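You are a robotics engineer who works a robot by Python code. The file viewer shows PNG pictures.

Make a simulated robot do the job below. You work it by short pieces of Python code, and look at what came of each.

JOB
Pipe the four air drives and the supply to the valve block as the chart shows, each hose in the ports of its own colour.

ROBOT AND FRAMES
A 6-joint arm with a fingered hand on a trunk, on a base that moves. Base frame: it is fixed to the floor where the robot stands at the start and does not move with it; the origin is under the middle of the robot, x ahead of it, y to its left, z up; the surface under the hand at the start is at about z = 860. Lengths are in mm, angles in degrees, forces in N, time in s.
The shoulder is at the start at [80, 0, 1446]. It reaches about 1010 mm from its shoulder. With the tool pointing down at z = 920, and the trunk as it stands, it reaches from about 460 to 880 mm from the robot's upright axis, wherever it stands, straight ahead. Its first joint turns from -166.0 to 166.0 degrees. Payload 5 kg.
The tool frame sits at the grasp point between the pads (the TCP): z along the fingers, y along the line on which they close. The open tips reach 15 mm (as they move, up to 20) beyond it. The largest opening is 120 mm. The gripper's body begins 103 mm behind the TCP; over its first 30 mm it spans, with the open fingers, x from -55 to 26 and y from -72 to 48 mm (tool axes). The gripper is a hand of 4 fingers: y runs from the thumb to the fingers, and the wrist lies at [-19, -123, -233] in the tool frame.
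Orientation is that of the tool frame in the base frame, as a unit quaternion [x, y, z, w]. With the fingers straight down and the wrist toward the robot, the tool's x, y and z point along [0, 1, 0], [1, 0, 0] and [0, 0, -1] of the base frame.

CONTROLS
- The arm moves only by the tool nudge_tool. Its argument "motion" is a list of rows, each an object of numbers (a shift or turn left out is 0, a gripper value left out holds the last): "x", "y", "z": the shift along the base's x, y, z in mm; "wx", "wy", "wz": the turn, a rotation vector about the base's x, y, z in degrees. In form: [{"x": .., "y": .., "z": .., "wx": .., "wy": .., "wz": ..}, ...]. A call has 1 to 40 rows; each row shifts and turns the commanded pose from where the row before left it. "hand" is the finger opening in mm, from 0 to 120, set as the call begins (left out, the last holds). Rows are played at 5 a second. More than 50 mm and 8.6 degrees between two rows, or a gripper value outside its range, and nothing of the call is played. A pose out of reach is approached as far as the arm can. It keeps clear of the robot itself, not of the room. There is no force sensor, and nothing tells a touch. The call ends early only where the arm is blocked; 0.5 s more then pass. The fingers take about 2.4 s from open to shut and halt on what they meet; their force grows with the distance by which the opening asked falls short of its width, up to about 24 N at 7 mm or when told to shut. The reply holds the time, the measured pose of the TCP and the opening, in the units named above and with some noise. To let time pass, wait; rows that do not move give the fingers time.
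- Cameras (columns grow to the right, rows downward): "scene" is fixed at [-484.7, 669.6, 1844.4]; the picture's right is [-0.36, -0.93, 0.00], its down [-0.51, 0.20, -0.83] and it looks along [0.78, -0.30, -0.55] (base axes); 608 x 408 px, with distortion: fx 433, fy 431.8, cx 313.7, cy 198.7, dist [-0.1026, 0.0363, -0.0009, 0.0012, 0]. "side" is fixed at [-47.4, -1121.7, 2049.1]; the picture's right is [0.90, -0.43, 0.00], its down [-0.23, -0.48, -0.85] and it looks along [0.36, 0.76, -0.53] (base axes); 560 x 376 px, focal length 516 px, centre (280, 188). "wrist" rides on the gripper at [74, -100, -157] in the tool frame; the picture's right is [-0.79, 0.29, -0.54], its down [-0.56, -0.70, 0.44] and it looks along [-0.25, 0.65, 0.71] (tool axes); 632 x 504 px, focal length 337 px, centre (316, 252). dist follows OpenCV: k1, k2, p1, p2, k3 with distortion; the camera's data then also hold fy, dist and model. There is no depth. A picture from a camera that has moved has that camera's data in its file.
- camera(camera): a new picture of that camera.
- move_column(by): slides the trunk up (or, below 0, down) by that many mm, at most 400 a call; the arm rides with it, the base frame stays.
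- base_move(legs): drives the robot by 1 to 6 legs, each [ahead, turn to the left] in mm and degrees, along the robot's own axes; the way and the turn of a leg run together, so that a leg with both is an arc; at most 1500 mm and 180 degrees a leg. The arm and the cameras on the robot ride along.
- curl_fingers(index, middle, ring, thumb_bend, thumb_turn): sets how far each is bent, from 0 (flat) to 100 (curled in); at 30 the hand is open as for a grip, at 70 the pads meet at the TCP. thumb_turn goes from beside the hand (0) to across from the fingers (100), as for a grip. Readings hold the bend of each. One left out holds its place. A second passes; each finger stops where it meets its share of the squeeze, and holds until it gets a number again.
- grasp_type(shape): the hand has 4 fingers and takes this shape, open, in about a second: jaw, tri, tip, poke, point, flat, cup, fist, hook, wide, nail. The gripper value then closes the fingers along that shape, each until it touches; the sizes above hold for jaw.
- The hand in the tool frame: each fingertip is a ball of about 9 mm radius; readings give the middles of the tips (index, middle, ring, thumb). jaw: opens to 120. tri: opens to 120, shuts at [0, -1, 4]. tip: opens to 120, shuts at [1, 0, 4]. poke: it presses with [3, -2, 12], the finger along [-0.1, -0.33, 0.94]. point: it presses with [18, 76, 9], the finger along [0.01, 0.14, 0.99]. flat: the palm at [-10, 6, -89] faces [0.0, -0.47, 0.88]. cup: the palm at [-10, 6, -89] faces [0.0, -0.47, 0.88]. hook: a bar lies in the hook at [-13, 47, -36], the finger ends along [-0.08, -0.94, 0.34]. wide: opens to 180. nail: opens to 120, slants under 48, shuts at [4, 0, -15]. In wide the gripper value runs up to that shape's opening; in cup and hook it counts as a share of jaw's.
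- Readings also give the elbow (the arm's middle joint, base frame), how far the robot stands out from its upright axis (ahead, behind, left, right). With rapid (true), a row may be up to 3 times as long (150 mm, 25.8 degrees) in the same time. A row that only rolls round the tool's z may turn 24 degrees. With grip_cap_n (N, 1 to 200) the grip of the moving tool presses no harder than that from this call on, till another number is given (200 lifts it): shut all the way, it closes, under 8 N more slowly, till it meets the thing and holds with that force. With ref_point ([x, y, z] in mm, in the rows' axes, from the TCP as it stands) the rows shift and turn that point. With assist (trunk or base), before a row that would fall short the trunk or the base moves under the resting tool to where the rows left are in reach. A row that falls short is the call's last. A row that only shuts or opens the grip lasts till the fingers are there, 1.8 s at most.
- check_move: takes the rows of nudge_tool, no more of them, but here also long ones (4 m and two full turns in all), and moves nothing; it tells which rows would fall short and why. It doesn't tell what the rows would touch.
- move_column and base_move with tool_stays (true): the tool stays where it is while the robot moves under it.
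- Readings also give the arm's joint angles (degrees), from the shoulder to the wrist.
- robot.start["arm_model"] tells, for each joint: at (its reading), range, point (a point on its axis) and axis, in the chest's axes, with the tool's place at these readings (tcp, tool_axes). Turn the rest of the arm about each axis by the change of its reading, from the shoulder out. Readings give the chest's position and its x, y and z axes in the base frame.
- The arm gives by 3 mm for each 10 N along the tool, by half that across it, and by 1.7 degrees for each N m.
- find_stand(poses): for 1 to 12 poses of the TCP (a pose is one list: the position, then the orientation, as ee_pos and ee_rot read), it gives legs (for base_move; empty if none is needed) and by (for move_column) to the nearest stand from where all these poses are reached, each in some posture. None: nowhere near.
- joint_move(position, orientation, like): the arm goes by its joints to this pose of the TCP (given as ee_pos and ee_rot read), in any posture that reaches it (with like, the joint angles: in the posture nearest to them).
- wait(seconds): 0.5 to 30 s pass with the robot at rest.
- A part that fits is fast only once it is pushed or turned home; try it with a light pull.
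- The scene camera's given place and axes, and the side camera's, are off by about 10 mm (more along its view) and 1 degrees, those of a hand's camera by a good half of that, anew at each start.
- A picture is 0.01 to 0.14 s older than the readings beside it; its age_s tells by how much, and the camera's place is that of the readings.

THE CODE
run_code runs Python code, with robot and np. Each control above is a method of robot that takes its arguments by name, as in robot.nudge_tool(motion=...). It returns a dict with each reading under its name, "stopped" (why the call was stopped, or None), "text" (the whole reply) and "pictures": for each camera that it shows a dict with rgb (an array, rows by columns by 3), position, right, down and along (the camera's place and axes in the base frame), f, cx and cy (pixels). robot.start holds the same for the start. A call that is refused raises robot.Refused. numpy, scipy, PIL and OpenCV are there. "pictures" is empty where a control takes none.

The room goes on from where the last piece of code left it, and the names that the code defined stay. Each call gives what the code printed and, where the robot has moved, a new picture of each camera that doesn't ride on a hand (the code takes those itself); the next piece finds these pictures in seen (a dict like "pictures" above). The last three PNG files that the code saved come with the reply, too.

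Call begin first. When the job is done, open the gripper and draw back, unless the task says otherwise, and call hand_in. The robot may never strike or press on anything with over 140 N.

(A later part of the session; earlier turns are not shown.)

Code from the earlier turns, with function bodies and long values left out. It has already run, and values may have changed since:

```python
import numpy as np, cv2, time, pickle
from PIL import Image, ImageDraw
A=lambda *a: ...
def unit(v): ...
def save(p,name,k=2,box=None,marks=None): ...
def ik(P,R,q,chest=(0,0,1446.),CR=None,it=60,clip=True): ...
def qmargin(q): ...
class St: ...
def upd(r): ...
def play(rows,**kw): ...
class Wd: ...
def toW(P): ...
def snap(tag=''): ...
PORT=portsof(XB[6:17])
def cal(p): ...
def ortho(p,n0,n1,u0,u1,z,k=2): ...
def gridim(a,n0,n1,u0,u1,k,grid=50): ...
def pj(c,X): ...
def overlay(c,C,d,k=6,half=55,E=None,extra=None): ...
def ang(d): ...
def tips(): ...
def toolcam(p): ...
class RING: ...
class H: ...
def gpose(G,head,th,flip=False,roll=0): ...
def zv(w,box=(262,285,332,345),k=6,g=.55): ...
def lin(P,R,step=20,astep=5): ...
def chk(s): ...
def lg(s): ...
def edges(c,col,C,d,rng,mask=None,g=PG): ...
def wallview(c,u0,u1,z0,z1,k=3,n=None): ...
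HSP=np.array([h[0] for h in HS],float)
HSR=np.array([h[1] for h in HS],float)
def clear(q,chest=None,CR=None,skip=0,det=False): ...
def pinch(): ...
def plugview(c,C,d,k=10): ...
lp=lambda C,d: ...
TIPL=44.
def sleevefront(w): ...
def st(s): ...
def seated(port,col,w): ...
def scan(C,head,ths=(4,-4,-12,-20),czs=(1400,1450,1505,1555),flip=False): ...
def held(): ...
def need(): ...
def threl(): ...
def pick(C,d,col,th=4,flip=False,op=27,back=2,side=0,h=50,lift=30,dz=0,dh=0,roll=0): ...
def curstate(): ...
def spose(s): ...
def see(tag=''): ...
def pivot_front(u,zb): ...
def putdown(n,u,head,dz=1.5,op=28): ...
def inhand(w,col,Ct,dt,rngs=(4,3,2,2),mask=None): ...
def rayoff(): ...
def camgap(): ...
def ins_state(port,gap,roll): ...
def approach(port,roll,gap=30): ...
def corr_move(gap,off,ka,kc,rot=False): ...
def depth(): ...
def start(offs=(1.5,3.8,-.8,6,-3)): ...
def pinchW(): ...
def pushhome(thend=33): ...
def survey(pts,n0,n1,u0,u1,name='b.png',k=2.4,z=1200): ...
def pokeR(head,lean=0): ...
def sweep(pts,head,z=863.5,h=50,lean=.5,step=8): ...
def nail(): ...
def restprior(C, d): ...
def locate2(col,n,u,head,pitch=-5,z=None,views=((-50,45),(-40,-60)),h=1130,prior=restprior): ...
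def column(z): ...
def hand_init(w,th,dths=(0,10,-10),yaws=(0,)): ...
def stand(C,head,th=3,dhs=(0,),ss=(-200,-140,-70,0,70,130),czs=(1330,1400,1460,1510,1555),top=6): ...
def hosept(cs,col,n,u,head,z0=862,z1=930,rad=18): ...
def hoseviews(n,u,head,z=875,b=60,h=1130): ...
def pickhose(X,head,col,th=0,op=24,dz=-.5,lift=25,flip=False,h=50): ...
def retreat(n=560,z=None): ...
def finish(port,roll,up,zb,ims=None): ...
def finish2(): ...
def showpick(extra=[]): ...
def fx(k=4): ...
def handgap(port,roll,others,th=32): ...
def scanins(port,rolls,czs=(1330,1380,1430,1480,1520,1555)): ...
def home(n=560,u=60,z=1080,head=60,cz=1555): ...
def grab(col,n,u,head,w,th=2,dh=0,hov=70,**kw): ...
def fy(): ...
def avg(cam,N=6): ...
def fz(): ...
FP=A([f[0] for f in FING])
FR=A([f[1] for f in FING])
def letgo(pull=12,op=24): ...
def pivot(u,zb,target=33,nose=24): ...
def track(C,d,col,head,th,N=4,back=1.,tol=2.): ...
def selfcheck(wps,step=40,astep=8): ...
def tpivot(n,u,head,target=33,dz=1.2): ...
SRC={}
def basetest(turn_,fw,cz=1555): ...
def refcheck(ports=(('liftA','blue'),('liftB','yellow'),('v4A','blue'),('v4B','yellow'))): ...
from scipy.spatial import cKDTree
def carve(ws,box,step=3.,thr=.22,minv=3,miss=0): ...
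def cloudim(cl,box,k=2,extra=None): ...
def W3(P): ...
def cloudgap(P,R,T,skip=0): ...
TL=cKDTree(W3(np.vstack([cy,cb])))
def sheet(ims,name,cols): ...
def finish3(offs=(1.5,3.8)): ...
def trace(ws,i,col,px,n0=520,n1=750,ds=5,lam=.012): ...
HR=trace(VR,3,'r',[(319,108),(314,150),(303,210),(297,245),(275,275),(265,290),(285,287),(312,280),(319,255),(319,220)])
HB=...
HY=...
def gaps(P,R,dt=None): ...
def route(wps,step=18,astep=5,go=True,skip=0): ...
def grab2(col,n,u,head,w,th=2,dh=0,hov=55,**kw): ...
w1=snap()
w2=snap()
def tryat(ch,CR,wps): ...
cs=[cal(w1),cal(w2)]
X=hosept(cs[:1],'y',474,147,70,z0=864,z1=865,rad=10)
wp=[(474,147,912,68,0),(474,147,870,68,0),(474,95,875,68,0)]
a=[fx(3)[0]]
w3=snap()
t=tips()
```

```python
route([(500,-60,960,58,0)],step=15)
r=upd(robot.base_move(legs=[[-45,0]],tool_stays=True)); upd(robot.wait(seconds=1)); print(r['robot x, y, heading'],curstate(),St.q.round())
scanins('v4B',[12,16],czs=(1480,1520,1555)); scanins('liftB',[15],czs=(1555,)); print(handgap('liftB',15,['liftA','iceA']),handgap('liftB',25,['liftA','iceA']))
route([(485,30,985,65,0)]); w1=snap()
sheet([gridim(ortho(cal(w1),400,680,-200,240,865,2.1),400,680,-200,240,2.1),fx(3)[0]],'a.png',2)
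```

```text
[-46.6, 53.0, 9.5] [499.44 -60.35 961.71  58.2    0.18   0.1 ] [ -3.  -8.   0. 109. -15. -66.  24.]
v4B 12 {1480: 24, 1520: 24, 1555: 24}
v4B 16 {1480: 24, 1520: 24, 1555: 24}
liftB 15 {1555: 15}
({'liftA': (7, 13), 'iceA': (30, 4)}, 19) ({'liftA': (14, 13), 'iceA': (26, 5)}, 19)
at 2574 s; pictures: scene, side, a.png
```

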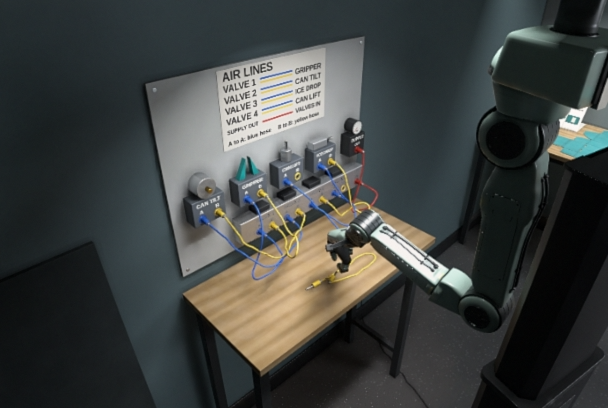

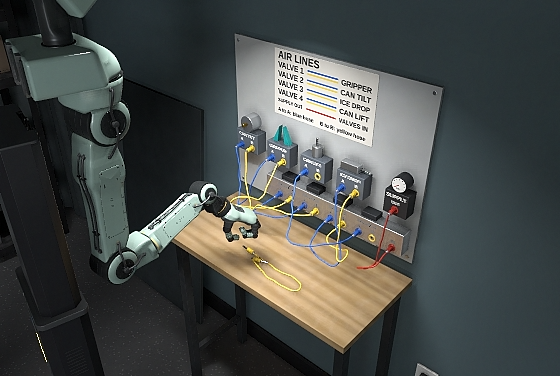

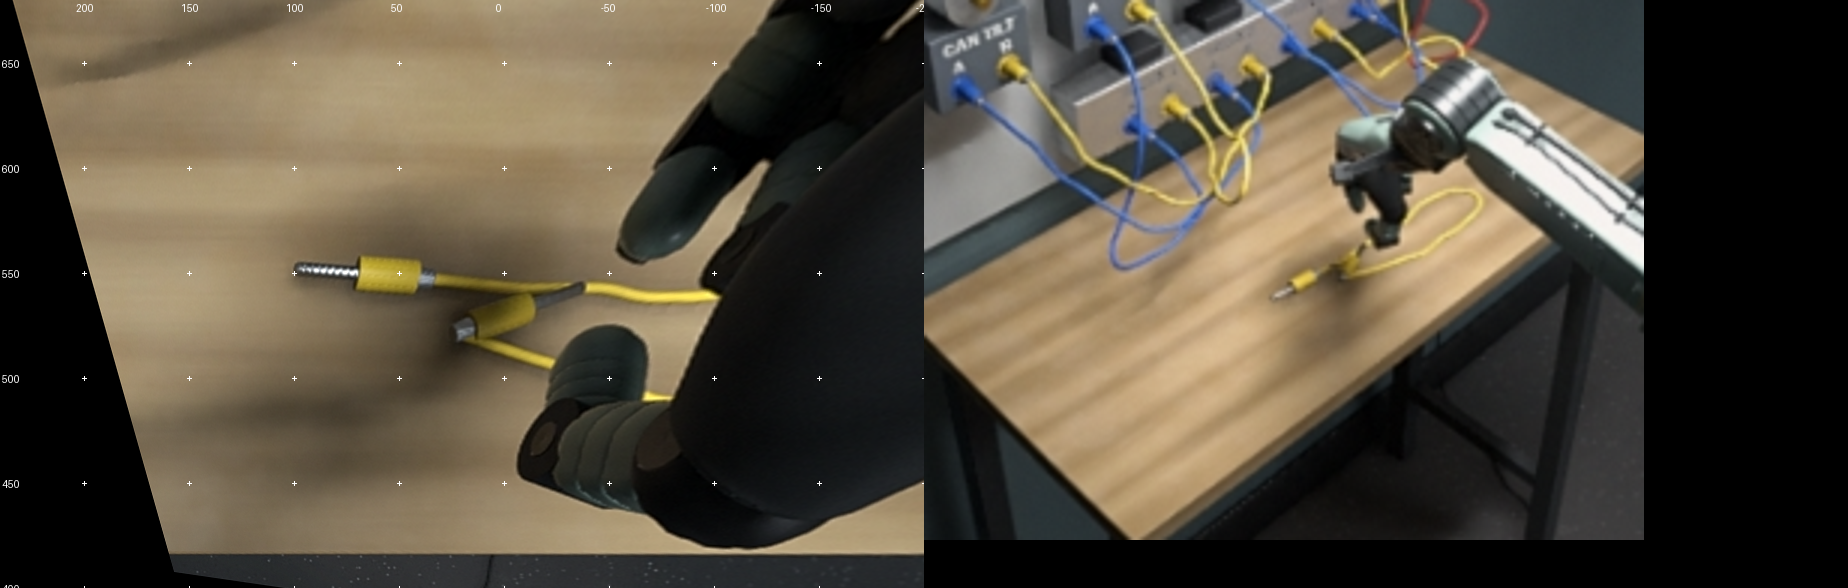

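```python
route([(505,45,925,80,2)],step=18)
grab2('y',548,55,86,w1,hov=38,h=30,lift=22)
```

```text
plug [547.03  57.39 868.95] [84.2  -3.07] cost 0.13 [86]
[546.95  57.5  868.32] [83.93 -3.25] cost 0.42 [86, 75]
at [-0.91  1.3  -0.2 ]
in hand: th 27.2 yawoff 13.9 ahead 1.3 low 0.1 cost 0.40 [61]
[546.72  55.39 889.89  83.97   1.85  -0.05]
at 2588 s; pictures: scene, side, a.png
```

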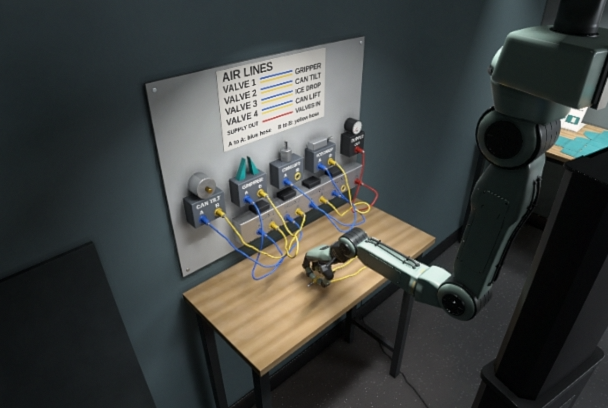

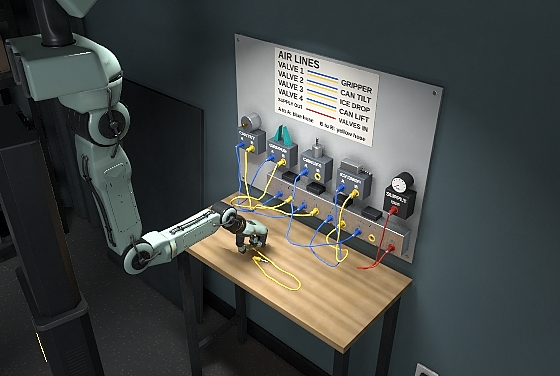

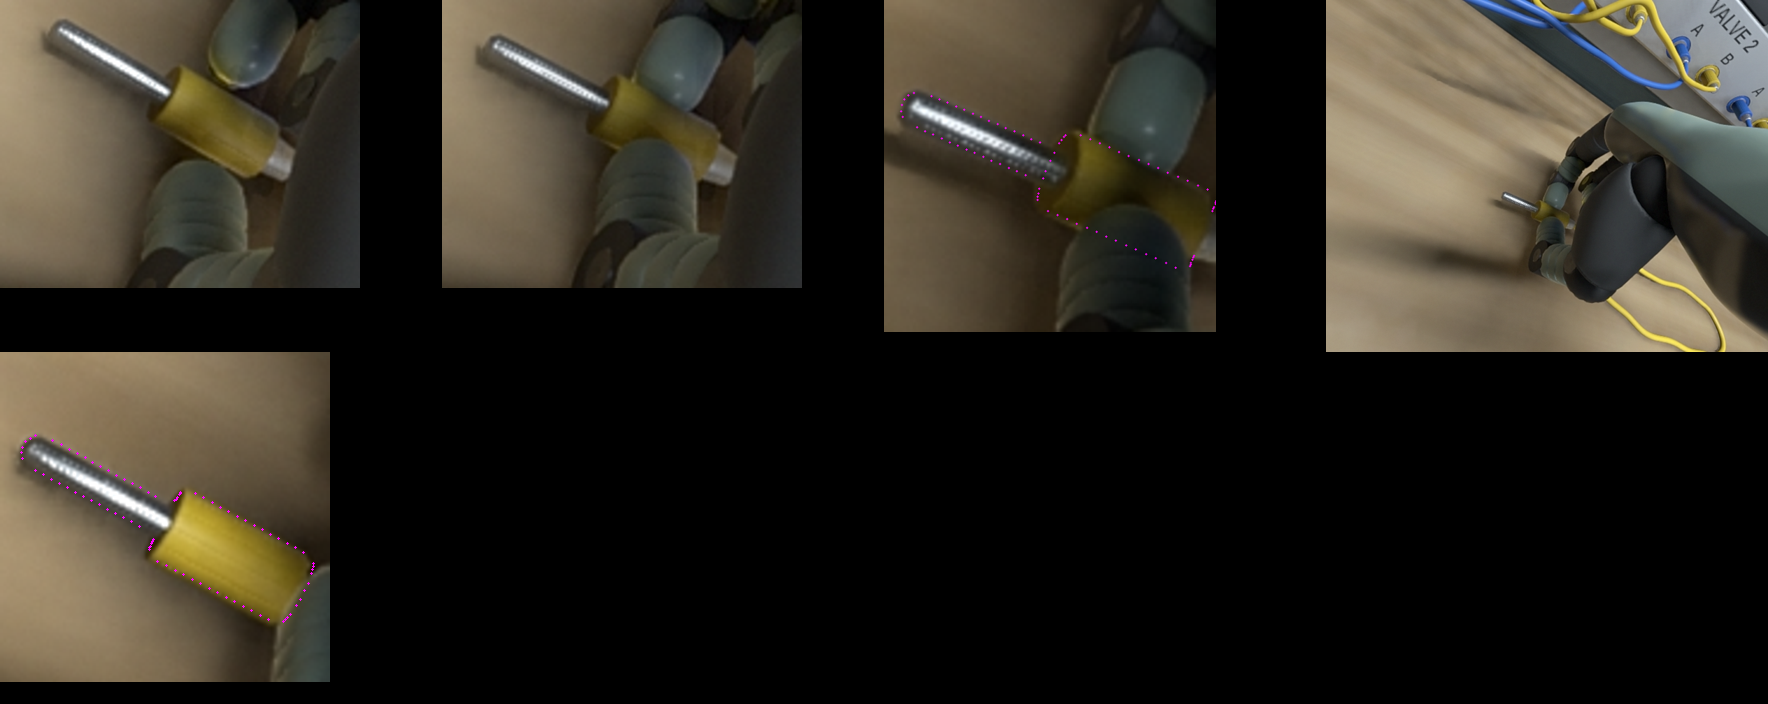

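```python
wp=[(510,35,935,70,4),(500,-10,1050,38,12),(540,-70,1110,12,25)]
print(route(wp,go=False)); route(wp,step=16); w=snap(); need(); hand_init(w,3,dths=(0,)); i0=overlay(toolcam(w),H.C,H.d,4,52)
sheet([i0,save(w,None,.85)]+fx(2.4),'a.png',4)
```

```text
(np.float64(24.3), array([ 520.,  -40., 1080.,   25.,   18.,    0.]), array([-12.,  -4.,   0., 123., -27., -86.,  65.]))
in hand: th -1.2 yawoff 1.4 ahead 1.4 low 2.8 cost 0.47 [63]
at 2593 s; pictures: scene, side, a.png
```

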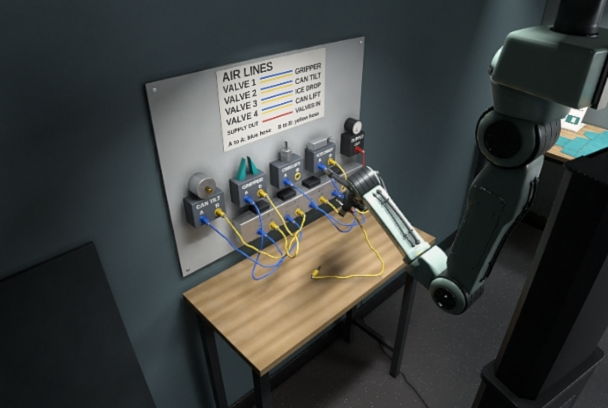

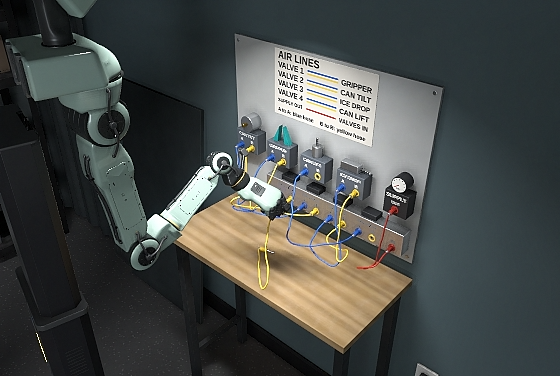

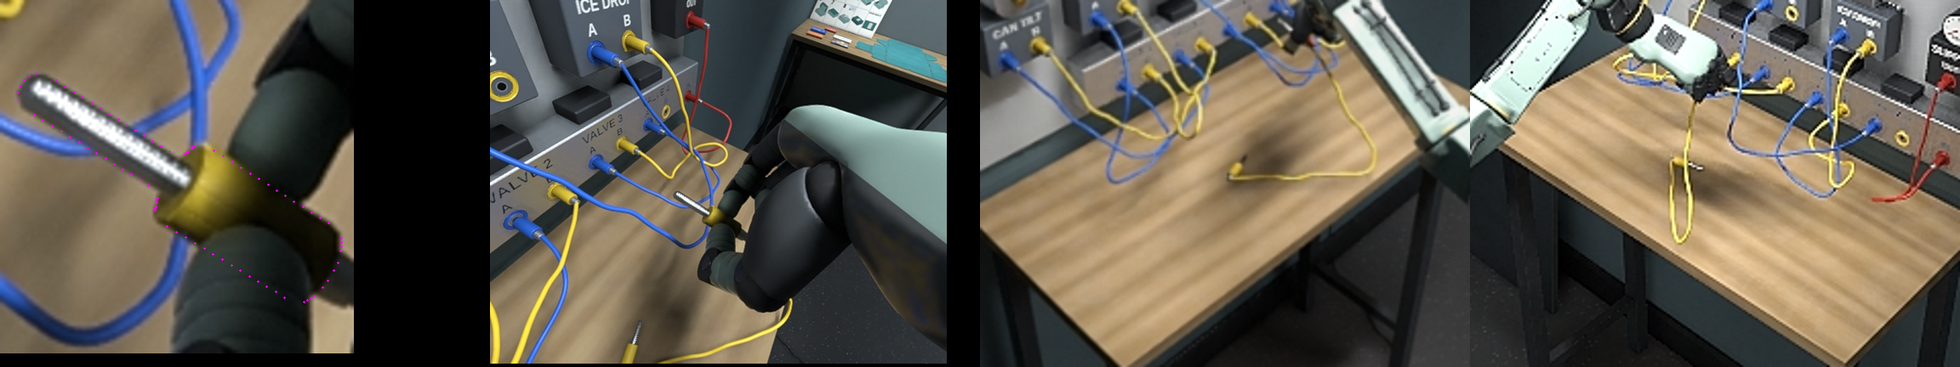

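```python
route([(620,-88,1105,0,28),(680,-82,1085,0,28)],step=14); i0=see('pre'); H.d=unit(A(1,0,-0.03))
im=pivot(-82,1115.2,target=38); print(curstate())
route([(692,-80,1108,0,56,5),(690,-72,1135,0,36,20)],step=12); im0=see('pre')
sheet([i0,zv(pivot.w,(180,220,400,400),2.3,.7),im,im0],'a.png',4)
```

```text
pre in hand: th -0.7 yawoff -5.8 ahead 1.4 low 2.3 cost 0.76 [60]
in hand: th 35.4 yawoff -2.2 ahead 0.8 low 1.5 cost 0.42 [67]
[ 701.48  -81.97 1090.5    -0.2    62.12    0.38]
pre in hand: th 30.6 yawoff -2.7 ahead 1.3 low 3.5 cost 0.30 [67]
at 2606 s; pictures: scene, side, a.png
```

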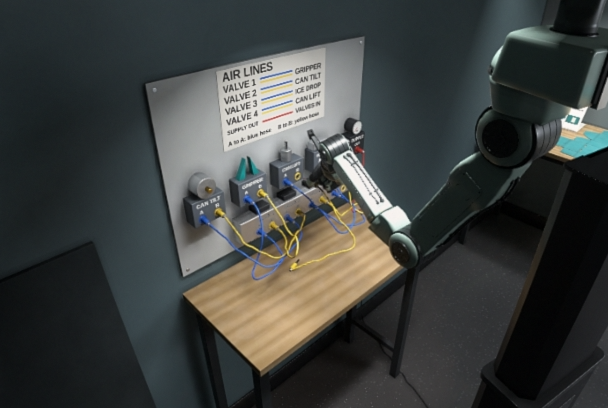

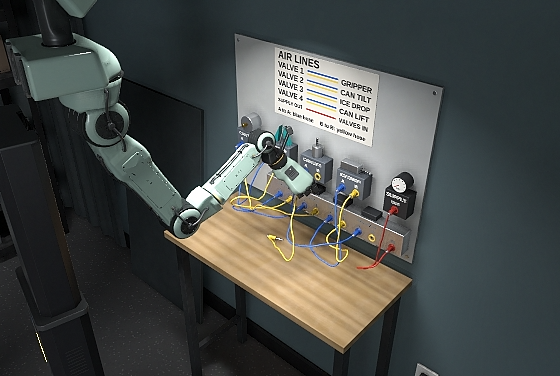

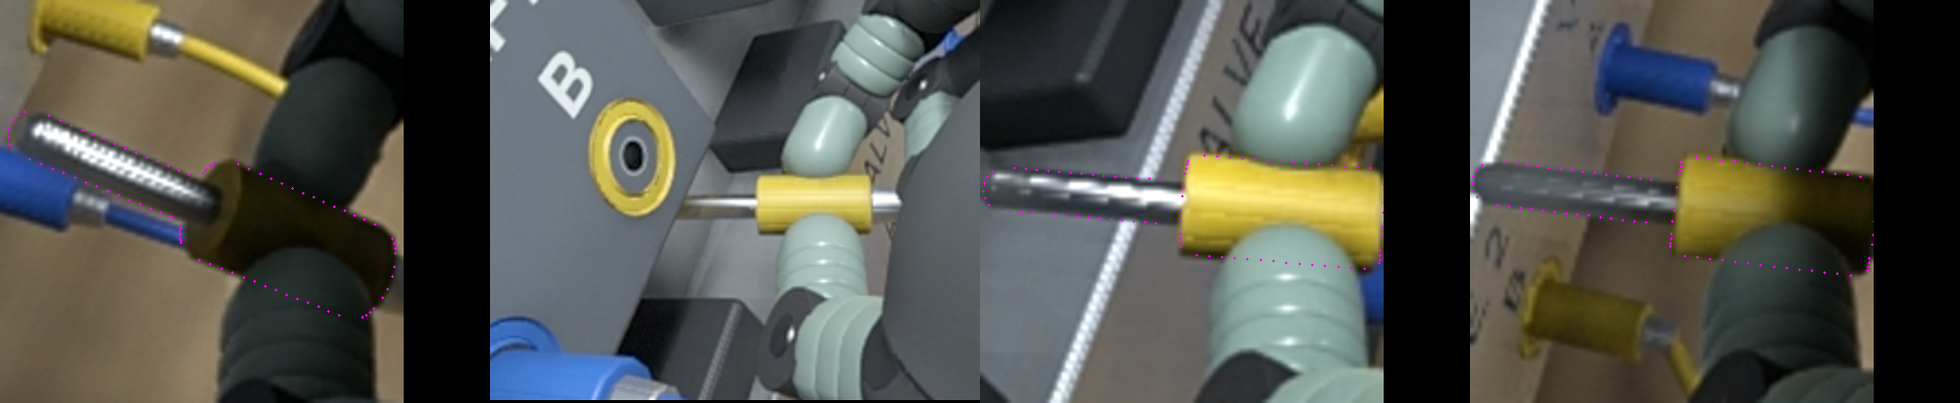

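```python
im=approach('liftB',22); print(curstate(),St.q.round())
ok=finish3((1.5,-1.0)); print(curstate(),St.q.round())
```

```text
front in hand: th 28.1 yawoff -3.9 ahead 0.9 low 4.3 cost 0.24 [67]
[ 704.89  -68.82 1140.31  -12.02   22.23   22.13] [  -9.   31.    0.   89.  -20. -103.  103.]
off 1.5 th 27.9 e [-2.68 -0.55 -1.82] along 1.9 clear 37 depth 4.4 pushed -0.3 turned 1.2
a [-25.72  -0.81   2.93] clr 18; 5 [-22.2   -0.8    4.04] clr 16; 5 [-15.76  -1.61   3.74] clr 8; 4.4 [-13.18  -1.09   3.54] clr 7; 2.5 [-12.86  -1.12   3.64] clr 6; 2.5 [-12.26  -0.73   3.43] clr 5; last [-11.68  -1.41   3.53] clr 4; extra 19.425521579420877
[ 692.01  -82.82 1195.9   -12.24   26.62   23.07] [  -7.   31.    0.   99.  -20. -108.  102.]
at 2630 s; pictures: scene, side, a.png
```

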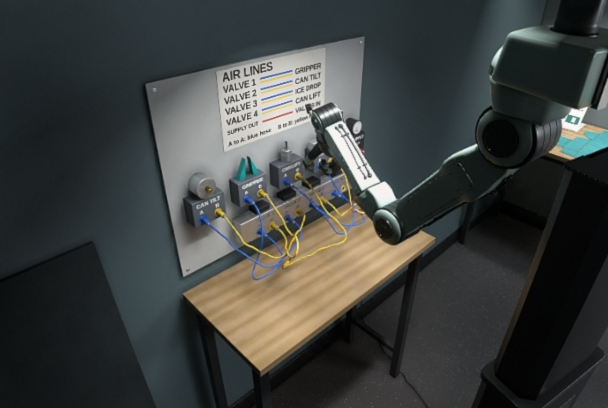

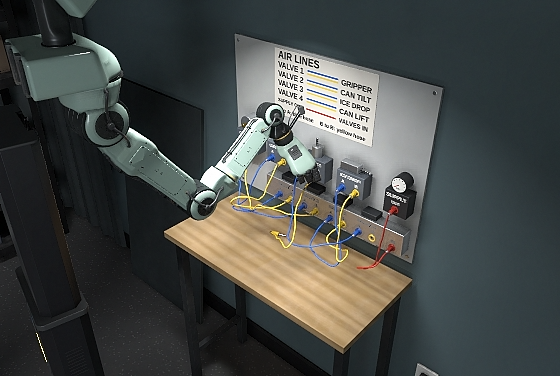

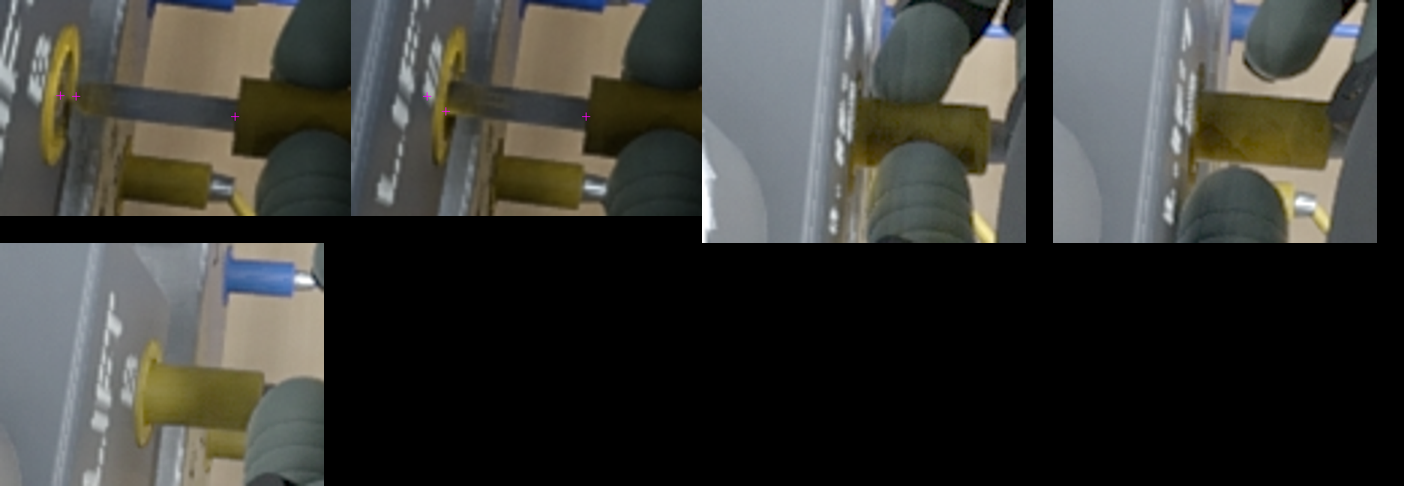

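```python
route([(630,-90,1215,0,40,10),(560,-80,1200,15,35,0)],step=18); VS=[snap()]
for wp in [(490,-120,1100,50,15),(480,-90,1000,70,8),(480,20,1000,45,8)]:
    route([wp],step=25,astep=8); VS.append(snap())
sheet([save(w,None,1.45) for w in VS],'a.png',2)
```

```text
at 2639 s; pictures: scene, side, a.png
```

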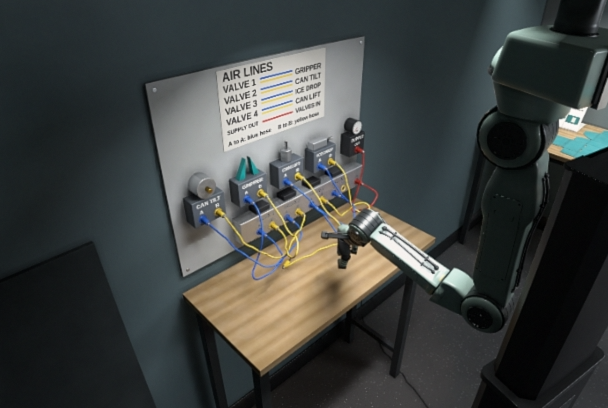

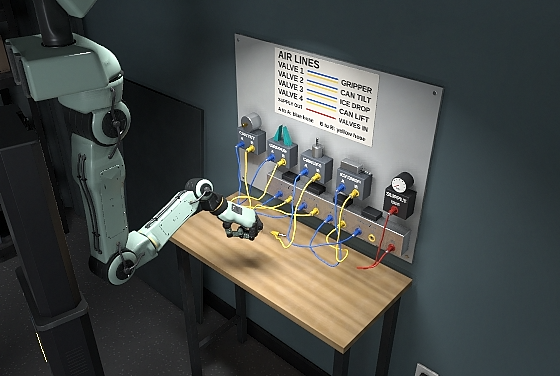

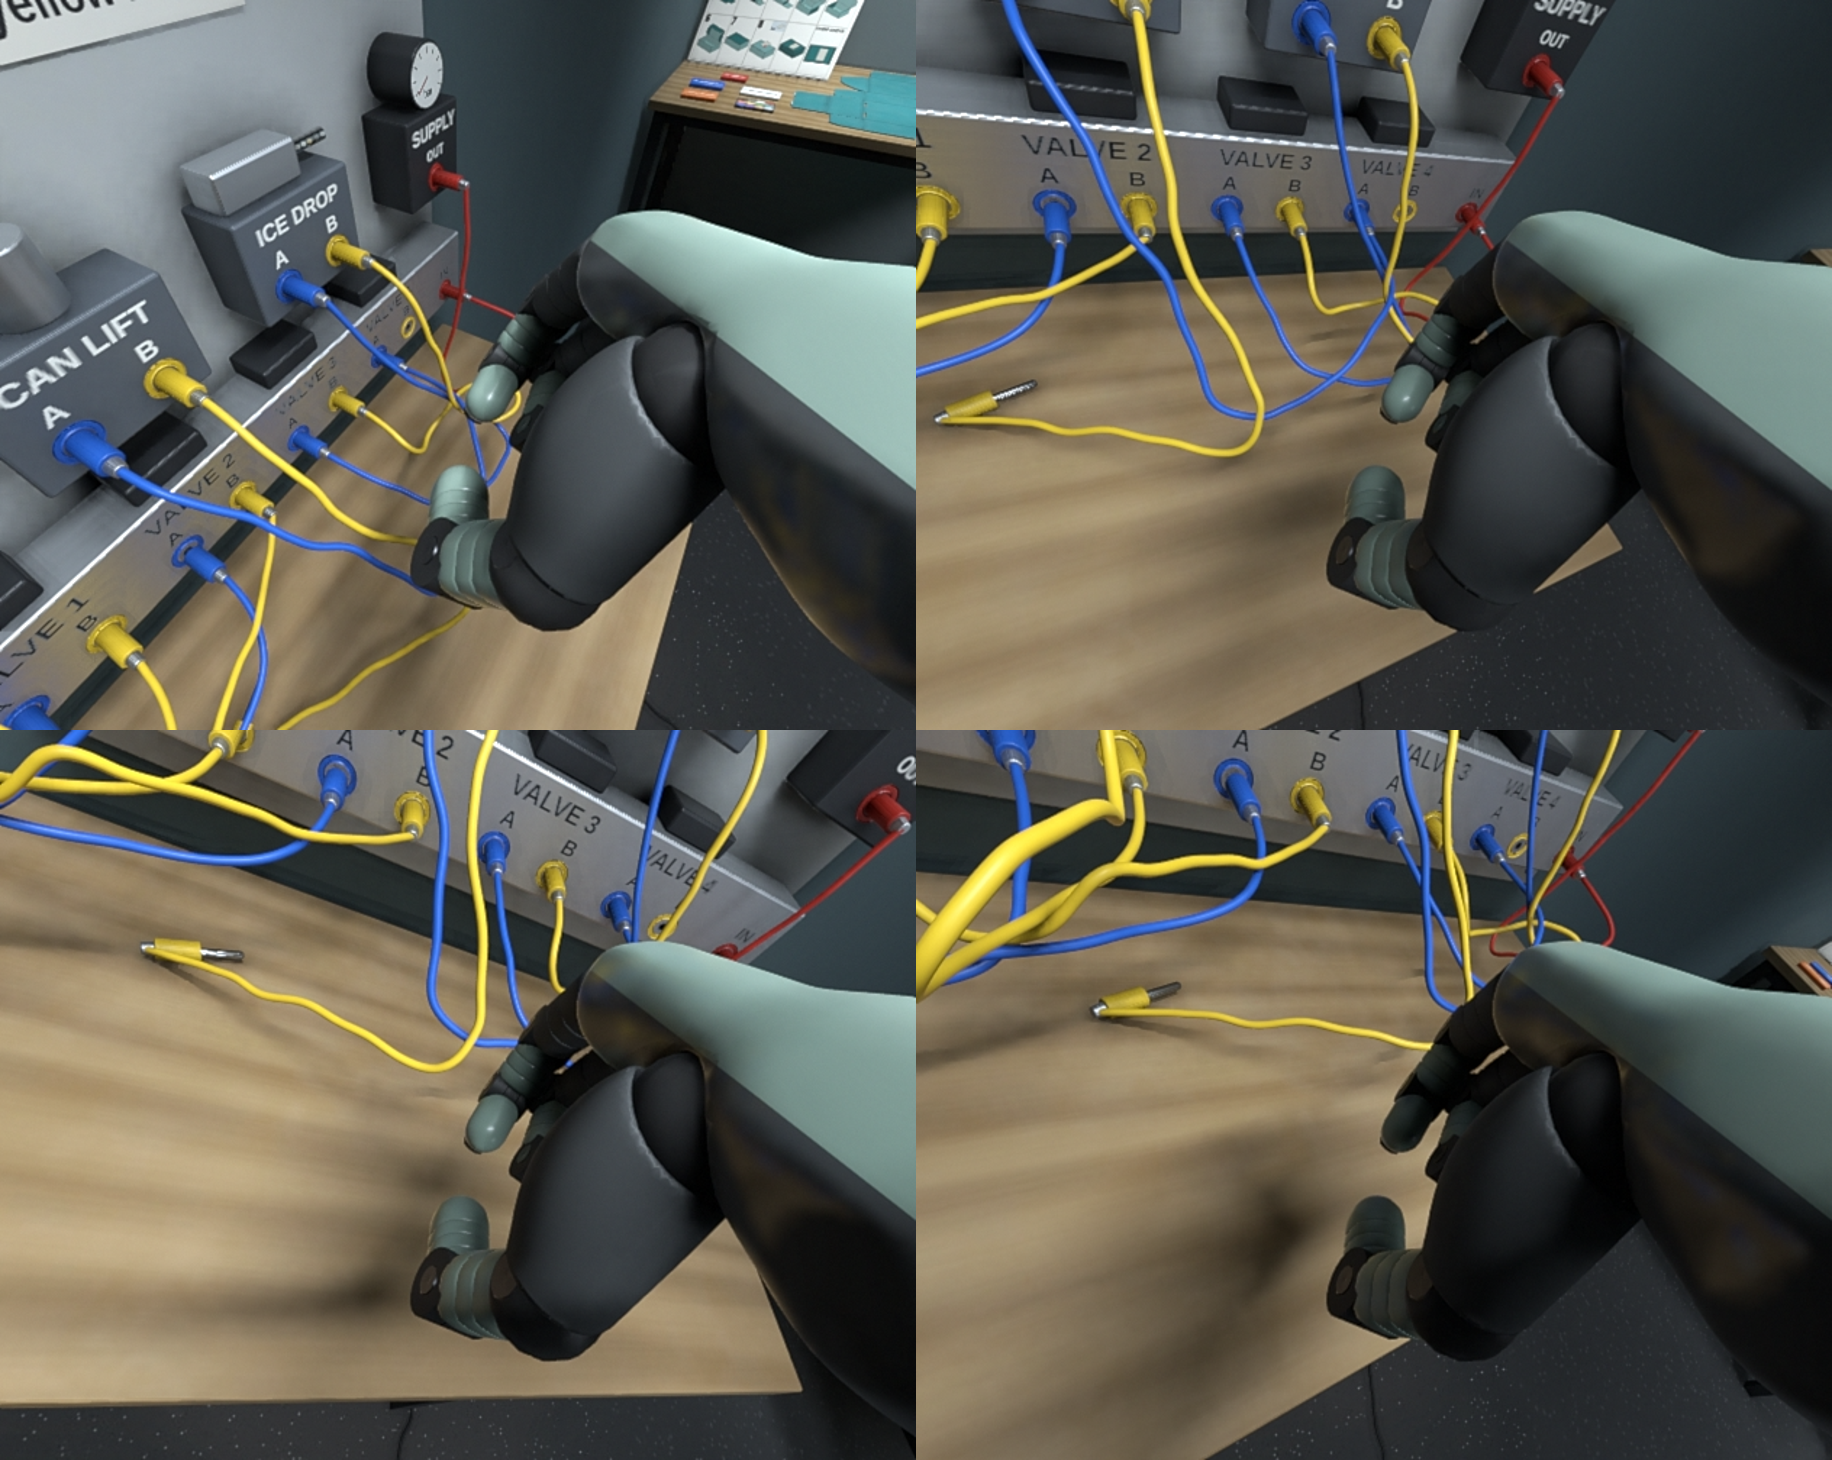

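```python
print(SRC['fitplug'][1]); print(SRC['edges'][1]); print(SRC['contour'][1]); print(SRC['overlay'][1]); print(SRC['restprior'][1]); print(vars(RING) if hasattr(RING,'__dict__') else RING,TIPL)
ims=[]
for w in VS:
    c=cal(w)
    for p in ('v2A','v3A'):
        ims.append(overlay(c,PORT[p]-Wd.n*14,Wd.n,5,36))
sheet(ims,'a.png',4)
```

```text
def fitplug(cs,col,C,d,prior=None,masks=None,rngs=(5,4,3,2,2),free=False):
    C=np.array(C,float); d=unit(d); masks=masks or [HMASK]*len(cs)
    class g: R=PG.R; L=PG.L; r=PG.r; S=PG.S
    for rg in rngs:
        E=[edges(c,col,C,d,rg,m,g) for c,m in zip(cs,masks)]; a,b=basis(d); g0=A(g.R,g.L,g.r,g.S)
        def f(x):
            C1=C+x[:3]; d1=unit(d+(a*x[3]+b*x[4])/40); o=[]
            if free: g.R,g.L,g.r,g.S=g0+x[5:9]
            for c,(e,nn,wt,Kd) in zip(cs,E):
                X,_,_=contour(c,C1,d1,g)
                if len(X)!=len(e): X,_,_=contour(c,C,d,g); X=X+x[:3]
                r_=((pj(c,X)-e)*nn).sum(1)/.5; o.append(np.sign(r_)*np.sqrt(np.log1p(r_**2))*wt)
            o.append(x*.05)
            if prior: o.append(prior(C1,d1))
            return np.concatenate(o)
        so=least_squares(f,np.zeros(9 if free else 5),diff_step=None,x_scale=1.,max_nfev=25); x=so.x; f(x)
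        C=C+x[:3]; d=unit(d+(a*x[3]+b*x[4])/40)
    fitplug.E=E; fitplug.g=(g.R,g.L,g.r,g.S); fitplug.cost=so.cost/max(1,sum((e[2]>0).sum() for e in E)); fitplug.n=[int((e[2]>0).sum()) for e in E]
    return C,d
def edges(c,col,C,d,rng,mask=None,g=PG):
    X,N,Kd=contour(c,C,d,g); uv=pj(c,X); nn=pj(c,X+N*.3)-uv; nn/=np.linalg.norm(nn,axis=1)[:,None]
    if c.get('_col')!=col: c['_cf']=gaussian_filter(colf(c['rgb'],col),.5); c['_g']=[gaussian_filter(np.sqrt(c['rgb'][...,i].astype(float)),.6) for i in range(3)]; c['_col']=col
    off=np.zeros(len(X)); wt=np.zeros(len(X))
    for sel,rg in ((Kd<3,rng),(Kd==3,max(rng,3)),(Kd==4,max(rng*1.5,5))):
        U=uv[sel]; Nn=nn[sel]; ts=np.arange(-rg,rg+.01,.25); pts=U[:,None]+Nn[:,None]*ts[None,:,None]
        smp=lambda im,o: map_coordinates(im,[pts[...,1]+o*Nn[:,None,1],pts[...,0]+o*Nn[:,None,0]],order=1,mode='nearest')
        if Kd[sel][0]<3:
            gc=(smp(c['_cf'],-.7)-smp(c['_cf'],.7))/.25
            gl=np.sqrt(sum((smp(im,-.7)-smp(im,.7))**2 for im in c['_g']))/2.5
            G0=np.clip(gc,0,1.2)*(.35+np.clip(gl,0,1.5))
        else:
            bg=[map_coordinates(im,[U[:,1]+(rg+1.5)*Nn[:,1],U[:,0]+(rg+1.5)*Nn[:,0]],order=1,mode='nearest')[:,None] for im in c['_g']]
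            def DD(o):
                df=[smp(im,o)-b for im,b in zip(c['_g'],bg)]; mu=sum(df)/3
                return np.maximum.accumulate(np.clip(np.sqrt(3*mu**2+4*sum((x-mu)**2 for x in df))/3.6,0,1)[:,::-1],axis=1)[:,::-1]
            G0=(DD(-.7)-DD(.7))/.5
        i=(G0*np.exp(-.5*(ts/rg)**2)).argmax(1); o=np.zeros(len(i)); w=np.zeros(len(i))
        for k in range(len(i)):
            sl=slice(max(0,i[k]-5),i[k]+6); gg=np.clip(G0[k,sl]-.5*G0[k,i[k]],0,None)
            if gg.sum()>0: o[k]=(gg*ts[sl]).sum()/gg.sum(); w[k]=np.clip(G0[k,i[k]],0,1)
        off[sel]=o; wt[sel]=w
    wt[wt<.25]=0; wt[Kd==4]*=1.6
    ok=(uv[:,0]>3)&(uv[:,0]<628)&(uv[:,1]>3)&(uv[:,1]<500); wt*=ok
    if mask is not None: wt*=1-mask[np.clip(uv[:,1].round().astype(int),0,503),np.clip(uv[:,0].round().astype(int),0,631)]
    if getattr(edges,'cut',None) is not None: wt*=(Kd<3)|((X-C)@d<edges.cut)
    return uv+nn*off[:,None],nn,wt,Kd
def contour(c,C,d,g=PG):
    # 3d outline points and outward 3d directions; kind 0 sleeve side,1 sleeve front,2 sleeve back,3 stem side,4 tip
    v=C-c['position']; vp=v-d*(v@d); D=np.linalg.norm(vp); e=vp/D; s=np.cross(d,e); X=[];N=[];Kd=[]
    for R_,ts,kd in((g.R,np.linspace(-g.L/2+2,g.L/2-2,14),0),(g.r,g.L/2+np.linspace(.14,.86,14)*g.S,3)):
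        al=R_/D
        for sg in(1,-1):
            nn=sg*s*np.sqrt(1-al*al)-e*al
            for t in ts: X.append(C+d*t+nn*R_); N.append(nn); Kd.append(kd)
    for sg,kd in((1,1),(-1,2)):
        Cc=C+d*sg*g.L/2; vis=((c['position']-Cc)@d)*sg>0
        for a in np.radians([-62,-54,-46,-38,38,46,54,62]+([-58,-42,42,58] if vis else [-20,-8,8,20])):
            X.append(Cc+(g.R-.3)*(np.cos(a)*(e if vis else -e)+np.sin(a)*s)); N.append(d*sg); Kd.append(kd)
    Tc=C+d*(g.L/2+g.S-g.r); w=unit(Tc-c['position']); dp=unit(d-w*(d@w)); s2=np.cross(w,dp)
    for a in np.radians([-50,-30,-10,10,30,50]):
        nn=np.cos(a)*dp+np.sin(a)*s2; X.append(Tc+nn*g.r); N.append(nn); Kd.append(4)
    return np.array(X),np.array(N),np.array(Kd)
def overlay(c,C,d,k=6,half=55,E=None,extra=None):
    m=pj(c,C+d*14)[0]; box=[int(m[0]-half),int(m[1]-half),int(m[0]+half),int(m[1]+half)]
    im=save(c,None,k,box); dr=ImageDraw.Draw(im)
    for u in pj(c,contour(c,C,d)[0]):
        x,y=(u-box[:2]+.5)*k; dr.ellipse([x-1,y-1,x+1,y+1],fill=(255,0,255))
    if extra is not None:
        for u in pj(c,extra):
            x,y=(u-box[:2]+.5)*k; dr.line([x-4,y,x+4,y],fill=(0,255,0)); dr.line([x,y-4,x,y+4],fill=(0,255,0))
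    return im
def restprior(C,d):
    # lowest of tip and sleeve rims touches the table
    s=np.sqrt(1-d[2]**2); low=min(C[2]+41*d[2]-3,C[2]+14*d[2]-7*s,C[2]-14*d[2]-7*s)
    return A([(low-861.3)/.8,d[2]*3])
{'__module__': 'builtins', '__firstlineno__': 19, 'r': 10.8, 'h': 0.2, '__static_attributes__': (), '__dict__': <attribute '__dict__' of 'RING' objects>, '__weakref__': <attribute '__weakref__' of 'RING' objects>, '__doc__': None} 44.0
at 2639 s; pictures: a.png
```

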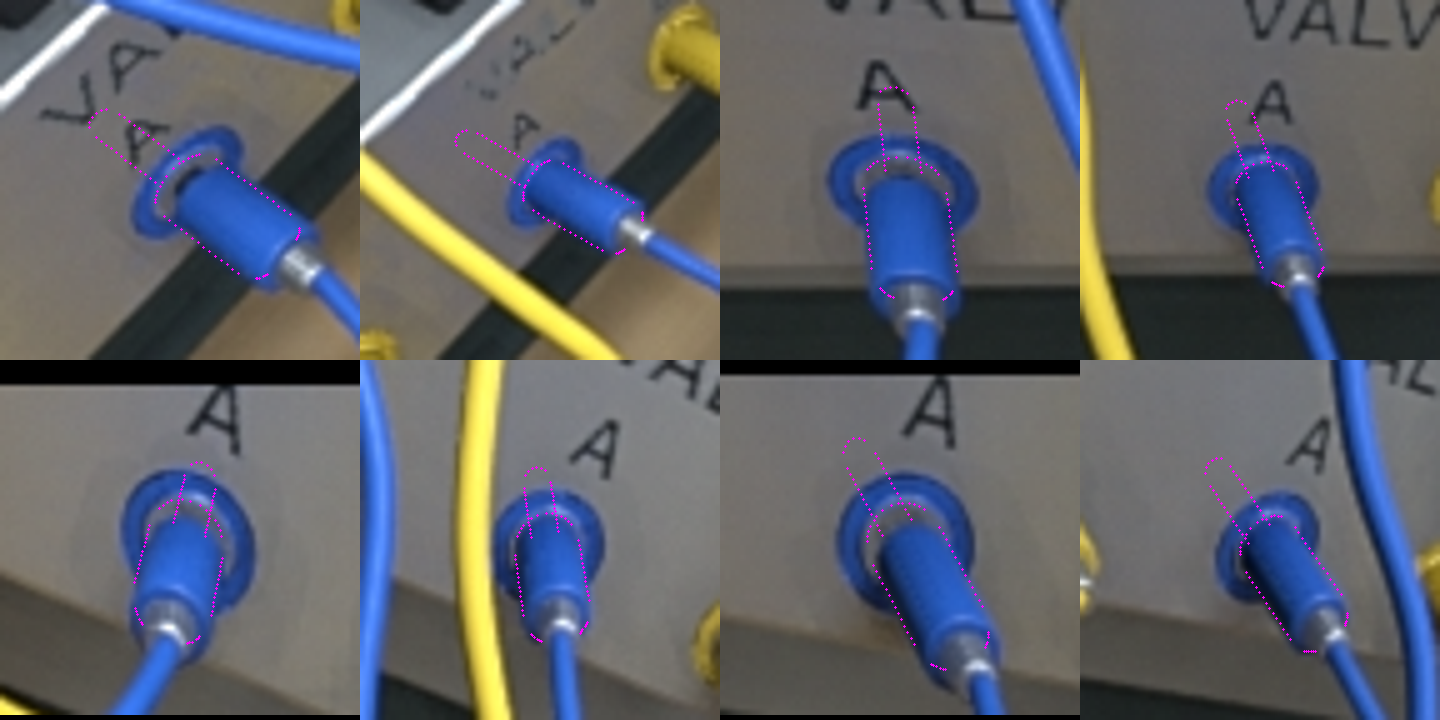

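```python
f=lambda pts:(A(*pts)-[916,0])/1.45
Y1=trace(VS,1,'y',f([(1137,20),(1145,80),(1168,160),(1175,230),(1200,295),(1240,345),(1260,400),(1253,440),(1228,454),(1160,440),(1110,430),(1075,433),(1020,422),(975,420)]),n0=520,n1=745)
B1=trace(VS,1,'b',f([(1010,10),(1035,65),(1085,145),(1115,210),(1160,270),(1185,335),(1205,395),(1245,415),(1290,405),(1340,372),(1380,325),(1392,290),(1372,240)]),n0=520,n1=745)
for h in (Y1,B1): print(len(h)*4,[tuple(int(v) for v in p) for p in toW(h[::6])])
ims=[]
for w in (VS[0],VS[2],VS[3]):
    c=cal(w); im=save(w,None,1); d=ImageDraw.Draw(im)
    for p in pj(c,np.vstack([Y1,B1])[::2]): d.point(tuple(p),fill=(255,0,255)); d.point(tuple(p+1),fill=(255,0,255))
    ims.append(im)
sheet(ims,'b.png',3)
```

```text
460 [(642, -54, 1165), (647, -56, 1142), (655, -61, 1120), (658, -66, 1097), (655, -68, 1074), (641, -71, 1055), (627, -79, 1037), (616, -91, 1020), (600, -100, 1004), (586, -107, 986), (575, -107, 965), (568, -93, 950), (578, -73, 942), (591, -53, 938), (604, -35, 931), (617, -17, 922), (627, 0, 909), (641, 18, 901), (654, 36, 892), (667, 54, 882)]
460 [(721, -12, 1128), (716, -17, 1106), (700, -27, 1093), (679, -35, 1084), (659, -41, 1073), (645, -51, 1057), (632, -63, 1040), (618, -68, 1022), (606, -75, 1003), (591, -80, 984), (581, -98, 973), (580, -121, 970), (587, -144, 970), (593, -165, 978), (604, -184, 988), (619, -202, 994), (635, -220, 994), (654, -235, 994), (676, -239, 997), (685, -227, 1015)]
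at 2639 s; pictures: b.png
```

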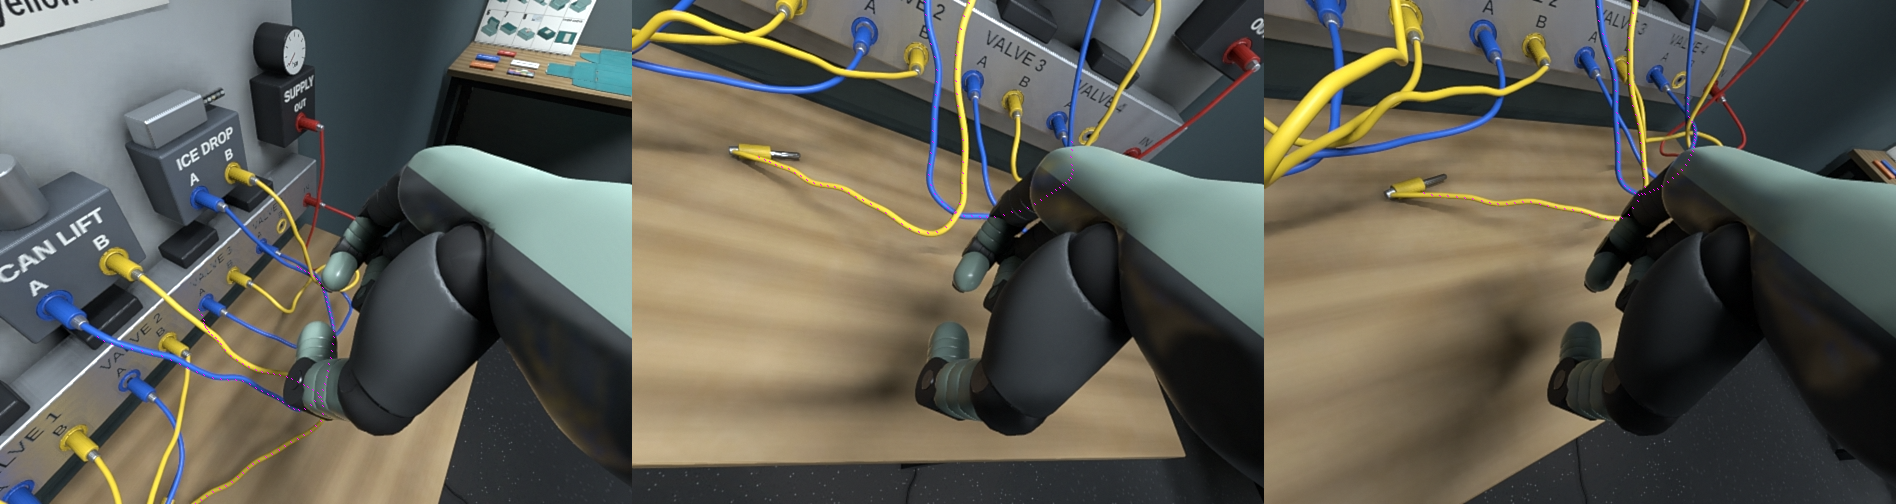

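```python
f2=lambda pts:(A(*pts)-[0,730])/1.45
B3=trace(VS,2,'b',f2([(331,812),(318,835),(285,855),(230,862),(150,848),(70,832),(8,824)]),n0=560,n1=745)
Y2=trace(VS,2,'y',f2([(410,840),(370,838),(300,832),(235,803),(165,787)]),n0=560,n1=745)
for h in (B3,Y2): print(len(h)*4,[tuple(int(v) for v in p) for p in toW(h[::6])])
OTH=np.vstack([B3,Y2,B1,HB,HY,HR,TL.data]); TO=cKDTree(OTH); TY=cKDTree(Y1)
def gap1(P,R,T):
    X=np.vstack([P+HSP[1:]@R.T,P+FP[[3,4,5,6,7,8,9,10,13,14,15,16]]@R.T]); r=np.r_[HSR[1:],FR[[3,4,5,6,7,8,9,10,13,14,15,16]]]; d=T.query(X)[0]-r-3; return round(d.min()),int(d.argmin())
res=[]
for i in range(78,104,5):
    X=Y1[i]; t=unit(Y1[i+3]-Y1[i-3]); h0,e0=ang(t)
    for dh in (-15,0,15):
        for th in (-25,-12,0,15):
            for ro in (0,-15,-30,-45):
                P,R=gpose(X,h0+dh,th,False,ro); g=gap1(P,R,TO); gy=gap1(P,R,TY)
                res.append((min(g[0],gy[0]+12),i,tuple(toW(X).round()),round(h0+dh),round(e0),th,ro,g,gy))
res.sort(key=lambda r:-r[0])
k=0
for r_ in res[:70]:
    P,R=gpose(Y1[r_[1]],r_[3],r_[5],False,r_[6]); q,e=ik(P,R,St.q,St.chest,St.CR); m=min(qmargin(q),clear(q,skip=7)) if e<.5 else -99
    if m>3 and q[1]>-13 and k<16: k+=1; print([int(v) for v in r_[2]],r_[1],r_[3:],round(m),q.round())
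```

```text
168 [(709, -10, 991), (688, -4, 982), (669, 8, 977), (657, 28, 973), (651, 49, 969), (645, 71, 968), (636, 93, 969)]
148 [(729, -63, 987), (714, -44, 986), (700, -25, 985), (685, -6, 987), (673, 11, 997), (661, 31, 1003), (654, 53, 1002)]
[614, -23, 926] 88 (55, -26, -25, -45, (21, 10), (9, 4)) 37 [-30.  14.   0.  48. -95. -72. 101.]
[614, -23, 926] 88 (70, -26, -25, -45, (21, 3), (11, 4)) 37 [ -26.    5.    0.   61. -104.  -54.  100.]
[614, -23, 926] 88 (55, -26, -12, -45, (15, 3), (4, 4)) 39 [-27.   6.   0.  61. -97. -59. 105.]
[623, -9, 915] 93 (61, -31, 0, -45, (15, 3), (3, 4)) 28 [ -21.    2.    0.   65. -110.  -39.  120.]
[632, 7, 907] 98 (53, -21, 15, -30, (15, 2), (5, 5)) 34 [-18.   1.   0.  73. -77. -28. 100.]
[623, -9, 915] 93 (76, -31, -12, -45, (14, 16), (8, 5)) 28 [ -18.    0.    0.   66. -118.  -33.  118.]
[623, -9, 915] 93 (76, -31, 0, -30, (14, 2), (11, 5)) 45 [-10.  -2.   0.  80. -46. -14.  49.]
[632, 7, 907] 98 (53, -21, 15, -45, (17, 16), (2, 5)) 18 [ -20.    3.    0.   59. -119.  -38.  140.]
[603, -38, 933] 83 (38, -18, -12, -45, (13, 21), (6, 5)) 38 [-30.  14.   0.  51. -89. -77. 106.]
[623, -9, 915] 93 (61, -31, -12, -45, (17, 16), (1, 4)) 28 [ -26.    6.    0.   59. -102.  -53.  109.]
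[603, -38, 933] 83 (53, -18, -25, -45, (12, 4), (10, 5)) 42 [-29.  12.   0.  53. -94. -73.  98.]
[614, -23, 926] 88 (70, -26, -25, -30, (12, 3), (14, 5)) 53 [-24.   4.   0.  74. -78. -50.  70.]
[623, -9, 915] 93 (76, -31, 0, -45, (12, 22), (8, 5)) 19 [ -10.   -2.    0.   68. -145.  -20.  148.]
[623, -9, 915] 93 (46, -31, 15, -45, (11, 3), (0, 5)) 27 [ -22.    3.    0.   61. -110.  -44.  133.]
[623, -9, 915] 93 (61, -31, 0, -30, (11, 22), (7, 5)) 45 [-18.   0.   0.  77. -70. -34.  80.]
[614, -23, 926] 88 (40, -26, -12, -45, (10, 10), (3, 4)) 39 [-31.  17.   0.  46. -90. -76. 108.]
at 2639 s; pictures: none, as the robot has not moved
```

```python
X=Y1[88]; hh,tt,ro=62,-20,-40
P,R=gpose(X,hh,tt,False,ro); zt=R@A(0,0,1); print(toW(zt),gap1(P,R,TO),gap1(P,R,TY))
st=lambda b:(*toW(X-zt*b),hh,tt,ro)
wp=[(500,30,990,55,-5,-20),st(90),st(40)]
for s in wp: print(np.round(s),gap1(*spose(A(*s)),TO),gap1(*spose(A(*s)),TY))
print(route(wp+[st(0)],go=False)); play([{}],hand=32,grip_cap_n=200); route(wp,step=16,astep=6); w1=snap(); print(curstate())
Xn=hosept([cal(VS[1]),cal(VS[2]),cal(w1)],'y',614,-23,55,z0=905,z1=945,rad=12)
im=save(w1,None,2); d=ImageDraw.Draw(im)
for p in pj(cal(w1),[X,Xn])*2: d.ellipse([p[0]-4,p[1]-4,p[0]+4,p[1]+4],outline=(255,0,255))
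im.save('a.png')
```

```text
[ 0.39 -0.59 -0.7 ] (15, 3) (9, 4)
[500  30 990  55  -5 -20] (69, 8) (101, 0)
[579.  30. 990.  62. -20. -40.] (1, 8) (86, 4)
[598.   1. 954.  62. -20. -40.] (23, 8) (39, 4)
(np.float64(30.2), array([485.,  22., 999.,  47.,   6.,  -3.]), array([-21., -11.,   0., 117., -29., -75.,  53.]))
[597.55  -0.09 955.47  61.78 -15.5  -39.93]
hose [613.94 -22.95 927.03] score 0.43
at 2644 s; pictures: scene, side, a.png
```

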